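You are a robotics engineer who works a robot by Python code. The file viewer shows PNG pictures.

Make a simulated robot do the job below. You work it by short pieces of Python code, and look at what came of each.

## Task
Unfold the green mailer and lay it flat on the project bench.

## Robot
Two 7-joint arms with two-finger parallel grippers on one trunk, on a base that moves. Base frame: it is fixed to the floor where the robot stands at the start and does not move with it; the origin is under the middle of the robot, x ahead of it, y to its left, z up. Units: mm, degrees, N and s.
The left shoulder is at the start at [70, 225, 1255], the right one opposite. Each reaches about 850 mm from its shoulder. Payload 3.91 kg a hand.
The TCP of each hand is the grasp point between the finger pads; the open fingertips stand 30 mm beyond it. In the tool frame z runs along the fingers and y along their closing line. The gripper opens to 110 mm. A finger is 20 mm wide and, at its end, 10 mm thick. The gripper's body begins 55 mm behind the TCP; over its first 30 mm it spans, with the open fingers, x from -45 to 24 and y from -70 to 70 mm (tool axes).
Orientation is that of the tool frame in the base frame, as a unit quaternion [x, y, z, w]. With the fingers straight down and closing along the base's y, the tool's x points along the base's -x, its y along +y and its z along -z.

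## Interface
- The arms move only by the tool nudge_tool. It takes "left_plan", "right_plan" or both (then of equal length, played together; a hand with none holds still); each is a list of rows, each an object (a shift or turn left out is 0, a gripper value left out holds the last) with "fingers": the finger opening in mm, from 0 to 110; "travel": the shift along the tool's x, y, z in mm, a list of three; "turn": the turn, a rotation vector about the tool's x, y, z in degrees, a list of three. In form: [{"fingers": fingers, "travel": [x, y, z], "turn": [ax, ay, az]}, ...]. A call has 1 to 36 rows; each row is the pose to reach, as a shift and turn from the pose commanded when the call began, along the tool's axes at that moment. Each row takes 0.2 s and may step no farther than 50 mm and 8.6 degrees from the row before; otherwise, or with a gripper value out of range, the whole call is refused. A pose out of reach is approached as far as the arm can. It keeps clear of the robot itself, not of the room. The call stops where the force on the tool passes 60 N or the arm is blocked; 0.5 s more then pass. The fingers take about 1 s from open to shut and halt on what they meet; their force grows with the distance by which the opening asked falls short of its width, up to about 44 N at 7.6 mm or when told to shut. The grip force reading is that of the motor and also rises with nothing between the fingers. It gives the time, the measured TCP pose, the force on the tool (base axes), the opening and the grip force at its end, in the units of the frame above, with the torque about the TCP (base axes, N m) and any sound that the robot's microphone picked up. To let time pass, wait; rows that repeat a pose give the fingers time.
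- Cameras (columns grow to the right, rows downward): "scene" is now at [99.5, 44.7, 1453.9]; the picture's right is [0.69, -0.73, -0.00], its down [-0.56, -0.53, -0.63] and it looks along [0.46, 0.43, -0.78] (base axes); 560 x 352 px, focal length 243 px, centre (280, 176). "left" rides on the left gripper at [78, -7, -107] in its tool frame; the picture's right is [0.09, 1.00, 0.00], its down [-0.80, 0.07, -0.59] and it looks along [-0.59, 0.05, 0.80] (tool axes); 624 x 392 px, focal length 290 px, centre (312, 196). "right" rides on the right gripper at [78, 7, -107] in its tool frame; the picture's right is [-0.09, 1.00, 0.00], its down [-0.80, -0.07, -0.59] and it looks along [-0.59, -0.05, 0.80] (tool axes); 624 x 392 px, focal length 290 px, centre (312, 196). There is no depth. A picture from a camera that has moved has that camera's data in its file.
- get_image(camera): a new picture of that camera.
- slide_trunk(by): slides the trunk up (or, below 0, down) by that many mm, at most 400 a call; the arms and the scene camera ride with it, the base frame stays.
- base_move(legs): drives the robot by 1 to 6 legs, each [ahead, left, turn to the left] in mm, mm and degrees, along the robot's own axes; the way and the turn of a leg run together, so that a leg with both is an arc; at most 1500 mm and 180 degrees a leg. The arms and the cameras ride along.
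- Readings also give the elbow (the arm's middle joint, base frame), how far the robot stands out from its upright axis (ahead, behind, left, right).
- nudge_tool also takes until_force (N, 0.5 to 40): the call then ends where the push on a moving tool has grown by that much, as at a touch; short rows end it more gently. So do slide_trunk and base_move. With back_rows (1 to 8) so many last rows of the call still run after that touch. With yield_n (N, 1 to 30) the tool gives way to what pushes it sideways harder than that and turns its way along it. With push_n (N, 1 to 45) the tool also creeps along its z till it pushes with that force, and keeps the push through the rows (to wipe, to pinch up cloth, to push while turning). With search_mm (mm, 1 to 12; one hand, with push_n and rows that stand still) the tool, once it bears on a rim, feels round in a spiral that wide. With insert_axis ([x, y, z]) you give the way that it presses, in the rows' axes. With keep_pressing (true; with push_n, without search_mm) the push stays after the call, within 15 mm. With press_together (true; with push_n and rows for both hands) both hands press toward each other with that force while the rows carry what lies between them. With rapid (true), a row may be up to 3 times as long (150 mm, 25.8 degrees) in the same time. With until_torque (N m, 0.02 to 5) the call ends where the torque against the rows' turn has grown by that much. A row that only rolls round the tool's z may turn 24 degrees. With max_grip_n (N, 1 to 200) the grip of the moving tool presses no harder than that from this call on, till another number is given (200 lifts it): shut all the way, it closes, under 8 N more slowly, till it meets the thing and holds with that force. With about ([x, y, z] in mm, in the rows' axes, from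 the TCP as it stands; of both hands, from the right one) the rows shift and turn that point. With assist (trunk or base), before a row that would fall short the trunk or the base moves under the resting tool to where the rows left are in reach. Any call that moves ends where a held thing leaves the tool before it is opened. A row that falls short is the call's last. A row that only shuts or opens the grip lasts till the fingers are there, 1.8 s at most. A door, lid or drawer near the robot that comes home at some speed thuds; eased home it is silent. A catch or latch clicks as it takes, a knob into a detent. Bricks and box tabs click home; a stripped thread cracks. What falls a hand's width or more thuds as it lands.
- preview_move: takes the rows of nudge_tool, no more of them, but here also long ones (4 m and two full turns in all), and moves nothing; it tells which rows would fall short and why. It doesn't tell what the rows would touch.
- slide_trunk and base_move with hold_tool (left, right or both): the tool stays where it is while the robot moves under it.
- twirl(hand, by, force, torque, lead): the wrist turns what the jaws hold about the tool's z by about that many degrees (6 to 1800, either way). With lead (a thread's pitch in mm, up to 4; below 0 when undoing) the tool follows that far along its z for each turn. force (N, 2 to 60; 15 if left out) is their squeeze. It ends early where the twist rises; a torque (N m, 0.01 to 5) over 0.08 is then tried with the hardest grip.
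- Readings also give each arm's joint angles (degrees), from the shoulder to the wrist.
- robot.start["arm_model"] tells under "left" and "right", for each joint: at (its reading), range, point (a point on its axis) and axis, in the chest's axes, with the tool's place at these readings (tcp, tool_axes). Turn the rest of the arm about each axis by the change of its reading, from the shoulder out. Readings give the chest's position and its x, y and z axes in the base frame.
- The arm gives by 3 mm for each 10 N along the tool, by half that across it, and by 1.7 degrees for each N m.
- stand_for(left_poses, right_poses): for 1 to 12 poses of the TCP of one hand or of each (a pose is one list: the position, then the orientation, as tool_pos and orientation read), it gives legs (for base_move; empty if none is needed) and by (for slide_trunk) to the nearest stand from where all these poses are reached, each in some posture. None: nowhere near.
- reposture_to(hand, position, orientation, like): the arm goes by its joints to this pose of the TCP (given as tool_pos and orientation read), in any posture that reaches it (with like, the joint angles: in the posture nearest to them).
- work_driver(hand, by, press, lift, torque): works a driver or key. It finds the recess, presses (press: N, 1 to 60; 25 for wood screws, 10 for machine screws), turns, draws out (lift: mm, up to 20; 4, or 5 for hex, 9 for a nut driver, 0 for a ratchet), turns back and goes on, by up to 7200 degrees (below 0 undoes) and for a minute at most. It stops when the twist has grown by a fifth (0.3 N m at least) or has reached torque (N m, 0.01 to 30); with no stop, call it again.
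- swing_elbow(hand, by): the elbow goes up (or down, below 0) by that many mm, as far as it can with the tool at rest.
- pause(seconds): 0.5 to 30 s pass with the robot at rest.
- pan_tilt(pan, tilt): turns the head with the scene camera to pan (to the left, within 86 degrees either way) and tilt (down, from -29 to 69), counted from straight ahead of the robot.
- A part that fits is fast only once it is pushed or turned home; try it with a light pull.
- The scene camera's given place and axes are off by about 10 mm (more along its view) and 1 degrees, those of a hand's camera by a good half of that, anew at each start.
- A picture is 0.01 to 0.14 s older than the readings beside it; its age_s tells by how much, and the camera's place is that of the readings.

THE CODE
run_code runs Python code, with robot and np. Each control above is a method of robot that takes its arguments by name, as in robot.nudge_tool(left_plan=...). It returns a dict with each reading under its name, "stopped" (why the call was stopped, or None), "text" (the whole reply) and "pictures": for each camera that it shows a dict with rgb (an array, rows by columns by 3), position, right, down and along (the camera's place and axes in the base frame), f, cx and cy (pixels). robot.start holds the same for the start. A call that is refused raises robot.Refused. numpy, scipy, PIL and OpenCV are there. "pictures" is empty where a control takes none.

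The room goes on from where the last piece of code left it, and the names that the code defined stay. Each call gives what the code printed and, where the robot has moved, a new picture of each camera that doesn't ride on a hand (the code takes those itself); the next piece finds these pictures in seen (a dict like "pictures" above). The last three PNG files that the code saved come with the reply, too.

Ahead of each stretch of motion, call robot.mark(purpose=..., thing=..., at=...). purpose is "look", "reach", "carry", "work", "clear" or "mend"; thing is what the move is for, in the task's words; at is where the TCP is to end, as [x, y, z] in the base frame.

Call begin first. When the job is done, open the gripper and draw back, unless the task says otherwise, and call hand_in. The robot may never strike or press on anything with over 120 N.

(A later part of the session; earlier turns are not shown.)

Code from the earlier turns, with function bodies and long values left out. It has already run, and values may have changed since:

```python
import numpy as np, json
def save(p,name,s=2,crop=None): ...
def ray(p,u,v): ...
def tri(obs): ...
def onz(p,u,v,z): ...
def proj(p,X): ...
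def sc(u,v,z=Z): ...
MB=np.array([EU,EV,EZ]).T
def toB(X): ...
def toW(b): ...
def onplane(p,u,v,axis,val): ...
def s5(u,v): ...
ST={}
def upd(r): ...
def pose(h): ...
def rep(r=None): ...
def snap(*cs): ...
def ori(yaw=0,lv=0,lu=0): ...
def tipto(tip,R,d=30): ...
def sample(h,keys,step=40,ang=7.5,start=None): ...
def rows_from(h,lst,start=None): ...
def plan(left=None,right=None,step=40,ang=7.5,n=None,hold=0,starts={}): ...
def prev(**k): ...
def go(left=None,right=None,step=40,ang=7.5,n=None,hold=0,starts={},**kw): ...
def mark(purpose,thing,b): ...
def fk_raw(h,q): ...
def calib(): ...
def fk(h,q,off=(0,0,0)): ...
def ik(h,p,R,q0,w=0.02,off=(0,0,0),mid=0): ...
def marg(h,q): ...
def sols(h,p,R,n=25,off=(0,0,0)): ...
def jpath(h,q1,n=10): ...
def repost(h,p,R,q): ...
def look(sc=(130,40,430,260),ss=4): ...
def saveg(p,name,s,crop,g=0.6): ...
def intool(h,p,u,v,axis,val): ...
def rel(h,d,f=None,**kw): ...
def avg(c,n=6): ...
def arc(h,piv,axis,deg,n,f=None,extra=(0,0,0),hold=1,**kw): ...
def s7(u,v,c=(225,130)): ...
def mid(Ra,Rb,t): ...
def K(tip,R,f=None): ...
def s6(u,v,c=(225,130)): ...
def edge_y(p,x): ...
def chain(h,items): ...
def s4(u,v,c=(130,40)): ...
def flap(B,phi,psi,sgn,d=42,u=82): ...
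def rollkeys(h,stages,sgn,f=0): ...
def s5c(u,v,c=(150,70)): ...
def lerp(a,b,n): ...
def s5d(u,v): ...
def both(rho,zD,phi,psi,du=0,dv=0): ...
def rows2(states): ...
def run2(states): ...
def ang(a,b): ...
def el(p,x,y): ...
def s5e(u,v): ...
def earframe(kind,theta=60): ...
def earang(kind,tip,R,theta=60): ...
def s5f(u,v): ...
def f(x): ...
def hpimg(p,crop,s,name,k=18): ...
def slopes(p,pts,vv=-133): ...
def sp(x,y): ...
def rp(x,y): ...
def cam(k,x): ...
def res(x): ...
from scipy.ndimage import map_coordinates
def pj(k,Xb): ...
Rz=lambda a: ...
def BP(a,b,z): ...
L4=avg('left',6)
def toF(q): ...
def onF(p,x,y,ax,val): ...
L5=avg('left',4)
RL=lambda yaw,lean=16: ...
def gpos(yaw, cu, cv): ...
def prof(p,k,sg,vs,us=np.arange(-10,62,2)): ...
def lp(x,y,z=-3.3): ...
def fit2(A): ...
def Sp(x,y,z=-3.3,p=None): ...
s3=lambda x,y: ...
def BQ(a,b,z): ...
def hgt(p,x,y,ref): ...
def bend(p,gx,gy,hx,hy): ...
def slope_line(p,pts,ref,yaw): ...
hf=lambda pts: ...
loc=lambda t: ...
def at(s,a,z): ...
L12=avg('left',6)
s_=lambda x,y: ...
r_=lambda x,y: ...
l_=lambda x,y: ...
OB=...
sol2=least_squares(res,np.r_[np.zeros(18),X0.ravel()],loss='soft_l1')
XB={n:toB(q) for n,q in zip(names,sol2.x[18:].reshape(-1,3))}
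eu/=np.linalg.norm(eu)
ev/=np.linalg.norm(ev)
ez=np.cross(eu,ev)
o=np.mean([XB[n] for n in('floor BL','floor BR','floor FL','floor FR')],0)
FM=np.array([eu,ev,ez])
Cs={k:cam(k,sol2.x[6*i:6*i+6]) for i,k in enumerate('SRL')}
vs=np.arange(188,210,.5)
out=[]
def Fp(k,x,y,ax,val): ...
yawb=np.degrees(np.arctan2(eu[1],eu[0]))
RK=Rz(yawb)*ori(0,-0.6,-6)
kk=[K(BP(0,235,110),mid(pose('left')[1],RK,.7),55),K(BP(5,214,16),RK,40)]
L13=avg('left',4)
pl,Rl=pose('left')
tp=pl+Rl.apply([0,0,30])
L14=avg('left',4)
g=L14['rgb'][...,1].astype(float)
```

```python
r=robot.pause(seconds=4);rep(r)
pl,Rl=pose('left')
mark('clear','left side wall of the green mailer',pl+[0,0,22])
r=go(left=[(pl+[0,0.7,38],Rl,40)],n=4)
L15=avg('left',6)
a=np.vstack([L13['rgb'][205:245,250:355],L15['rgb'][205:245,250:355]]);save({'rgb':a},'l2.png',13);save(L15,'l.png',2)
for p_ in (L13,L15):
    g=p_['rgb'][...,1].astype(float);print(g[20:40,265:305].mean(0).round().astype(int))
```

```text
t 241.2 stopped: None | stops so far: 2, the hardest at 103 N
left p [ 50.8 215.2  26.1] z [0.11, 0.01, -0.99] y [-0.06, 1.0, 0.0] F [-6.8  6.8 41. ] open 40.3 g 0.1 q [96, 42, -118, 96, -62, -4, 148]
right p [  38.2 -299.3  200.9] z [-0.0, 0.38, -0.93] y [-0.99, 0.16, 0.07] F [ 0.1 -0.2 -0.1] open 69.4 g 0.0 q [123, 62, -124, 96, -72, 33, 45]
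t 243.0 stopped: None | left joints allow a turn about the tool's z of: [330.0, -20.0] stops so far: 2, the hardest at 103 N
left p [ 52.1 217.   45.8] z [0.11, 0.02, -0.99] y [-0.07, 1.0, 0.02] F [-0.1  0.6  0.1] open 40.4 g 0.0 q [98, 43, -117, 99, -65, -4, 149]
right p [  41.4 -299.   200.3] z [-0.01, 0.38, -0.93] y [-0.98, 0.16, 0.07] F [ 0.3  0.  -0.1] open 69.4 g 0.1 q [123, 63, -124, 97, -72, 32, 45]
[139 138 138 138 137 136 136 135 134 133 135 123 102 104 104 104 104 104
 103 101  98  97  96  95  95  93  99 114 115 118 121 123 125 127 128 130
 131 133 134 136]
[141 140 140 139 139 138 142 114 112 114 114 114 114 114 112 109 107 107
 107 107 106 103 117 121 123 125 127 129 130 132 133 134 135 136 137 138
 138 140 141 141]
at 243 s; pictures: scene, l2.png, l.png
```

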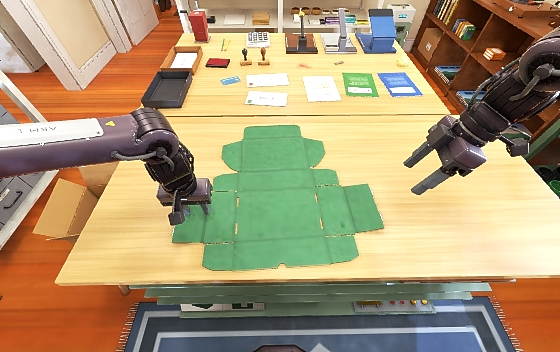

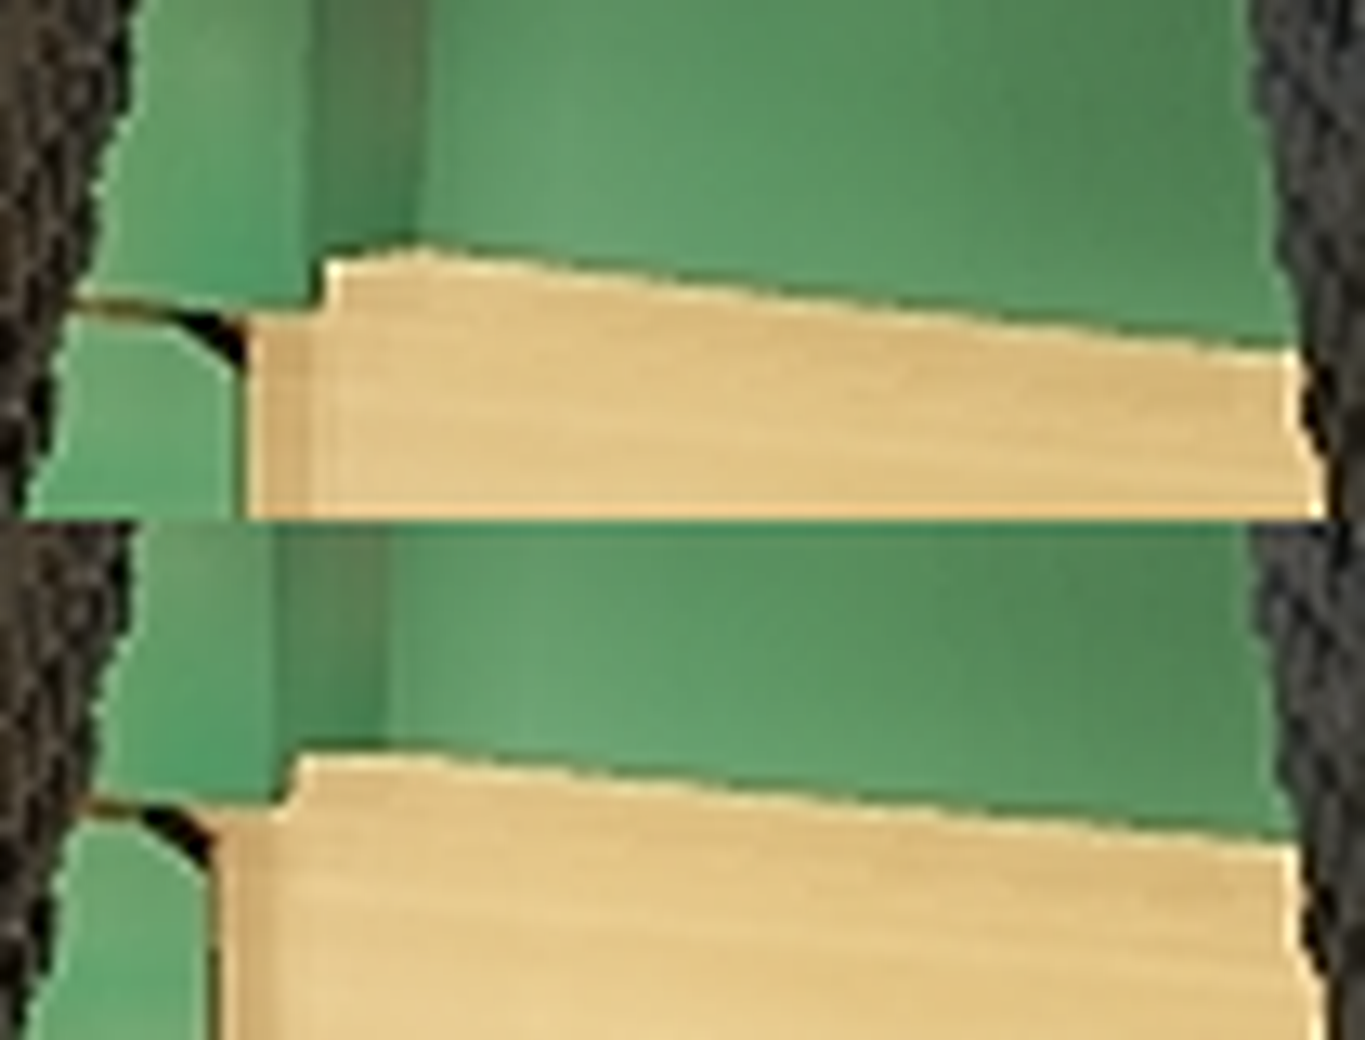

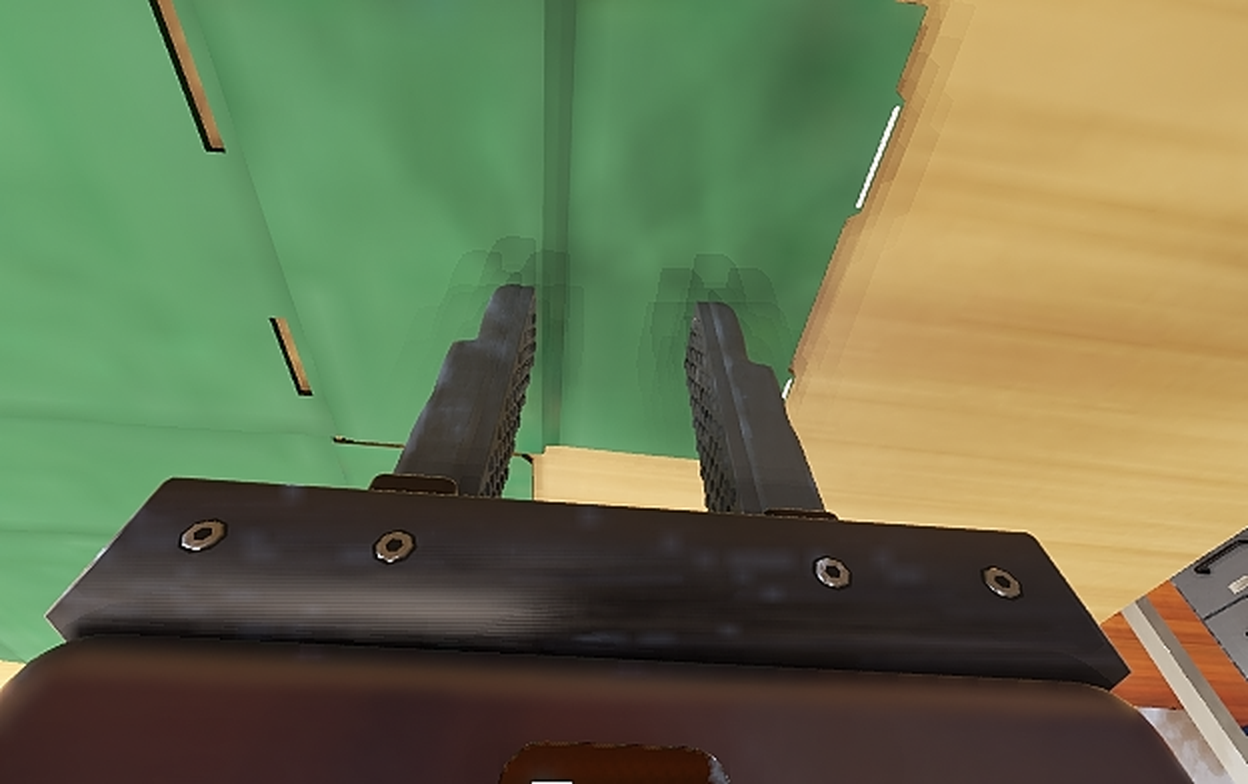

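```python
pl,Rl=pose('left')
kk=[(pl+[-2,8,45],Rl,48),(np.array([20,300,200.]),Rz(-30)*ori(0,10,-10),70)]
mark('clear','green mailer',kk[-1][0])
r=go(left=kk,step=28)
S16=avg('scene',6);L16=avg('left',3);R16=avg('right',3);save(S16,'s.png',2.4);save(L16,'l.png',2);save(R16,'r.png',2)
```

```text
t 245.0 stopped: None | left joints allow a turn about the tool's z of: [270.0, -70.0] stops so far: 2, the hardest at 103 N
left p [ 20.2 299.4 199.7] z [0.06, -0.24, -0.97] y [0.52, 0.84, -0.18] F [ 1.1 -0.4  0.7] open 70.3 g 0.1 q [120, 67, -116, 106, -77, 20, 99]
right p [  41.8 -299.3  200.5] z [-0.01, 0.38, -0.93] y [-0.98, 0.16, 0.07] F [-0.3 -0.   0. ] open 69.4 g 0.0 q [123, 63, -124, 97, -72, 32, 45]
at 245 s; pictures: scene, s.png, l.png, r.png
```

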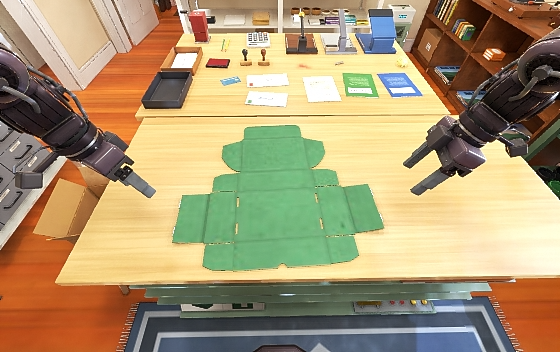

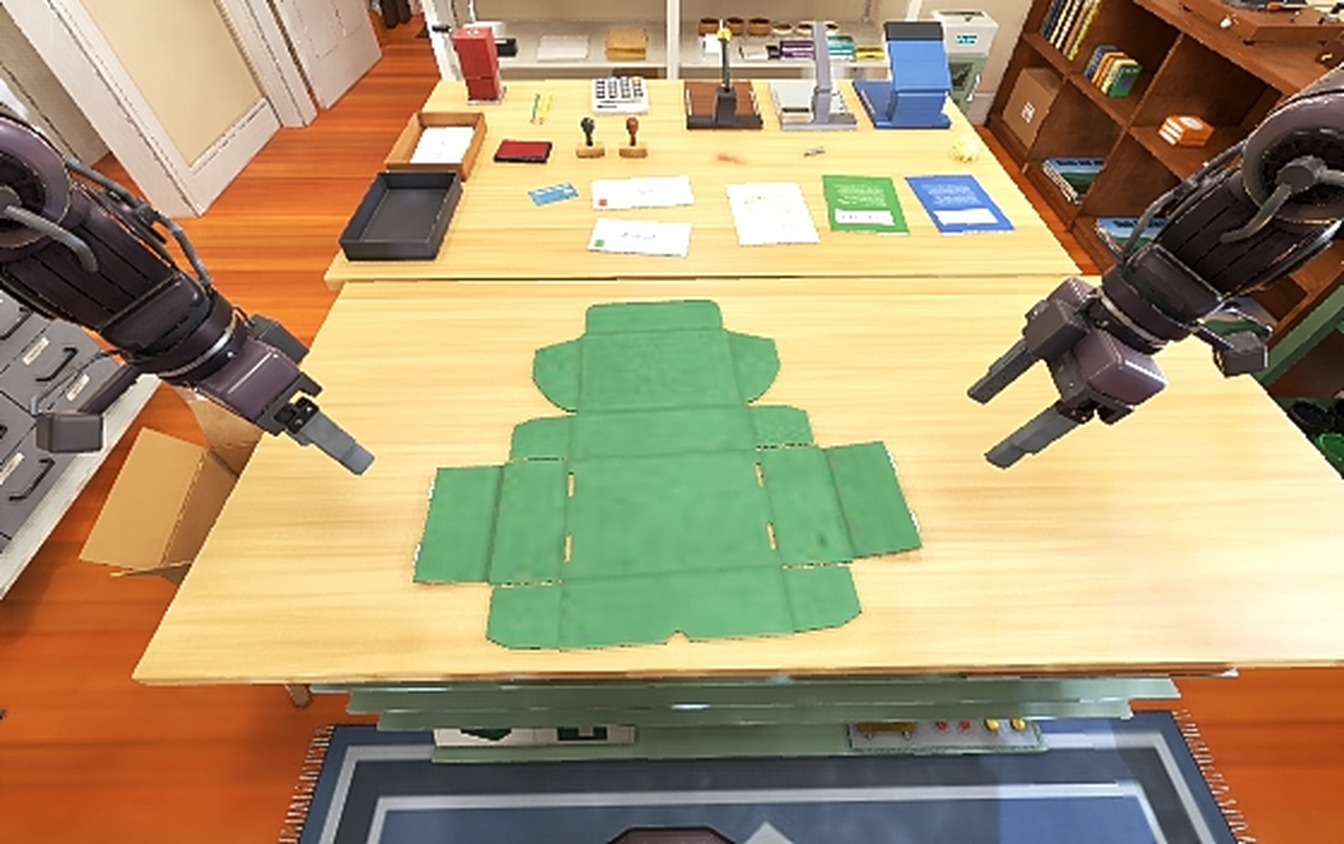

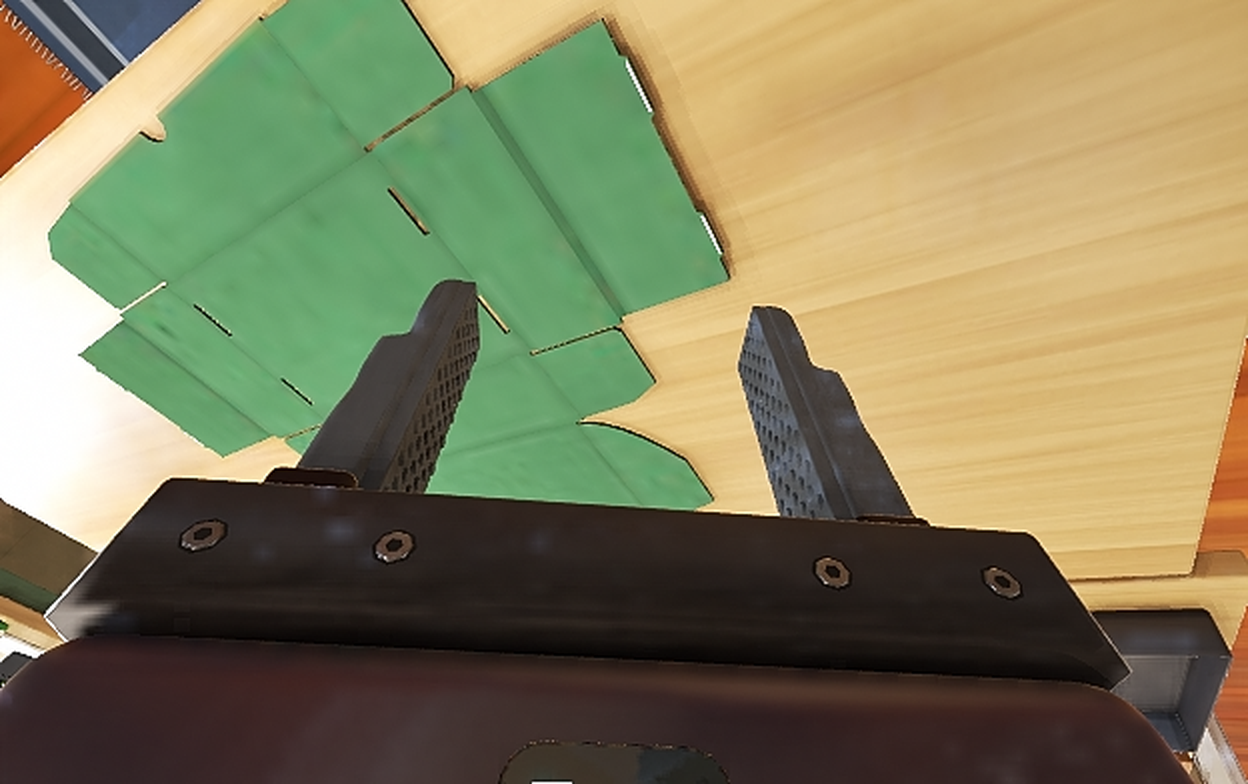

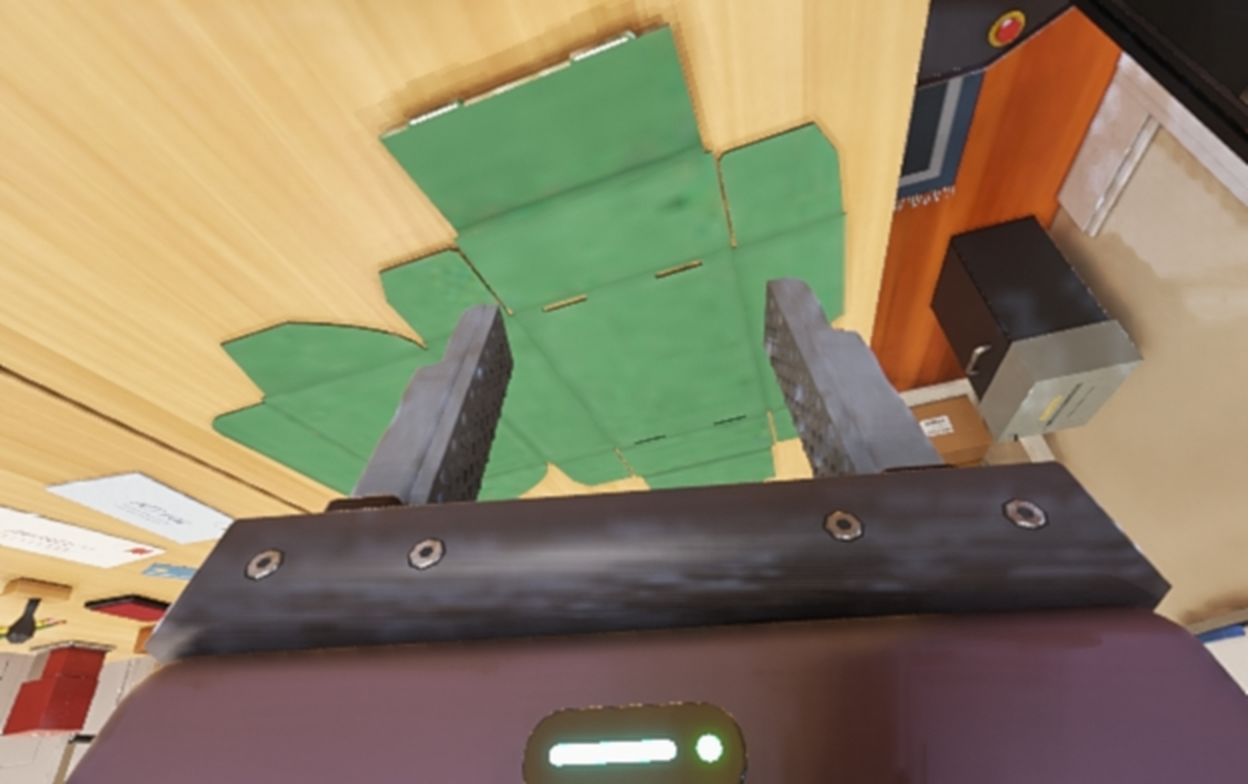

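Request:
hand_in()

```text
Handed in.
```

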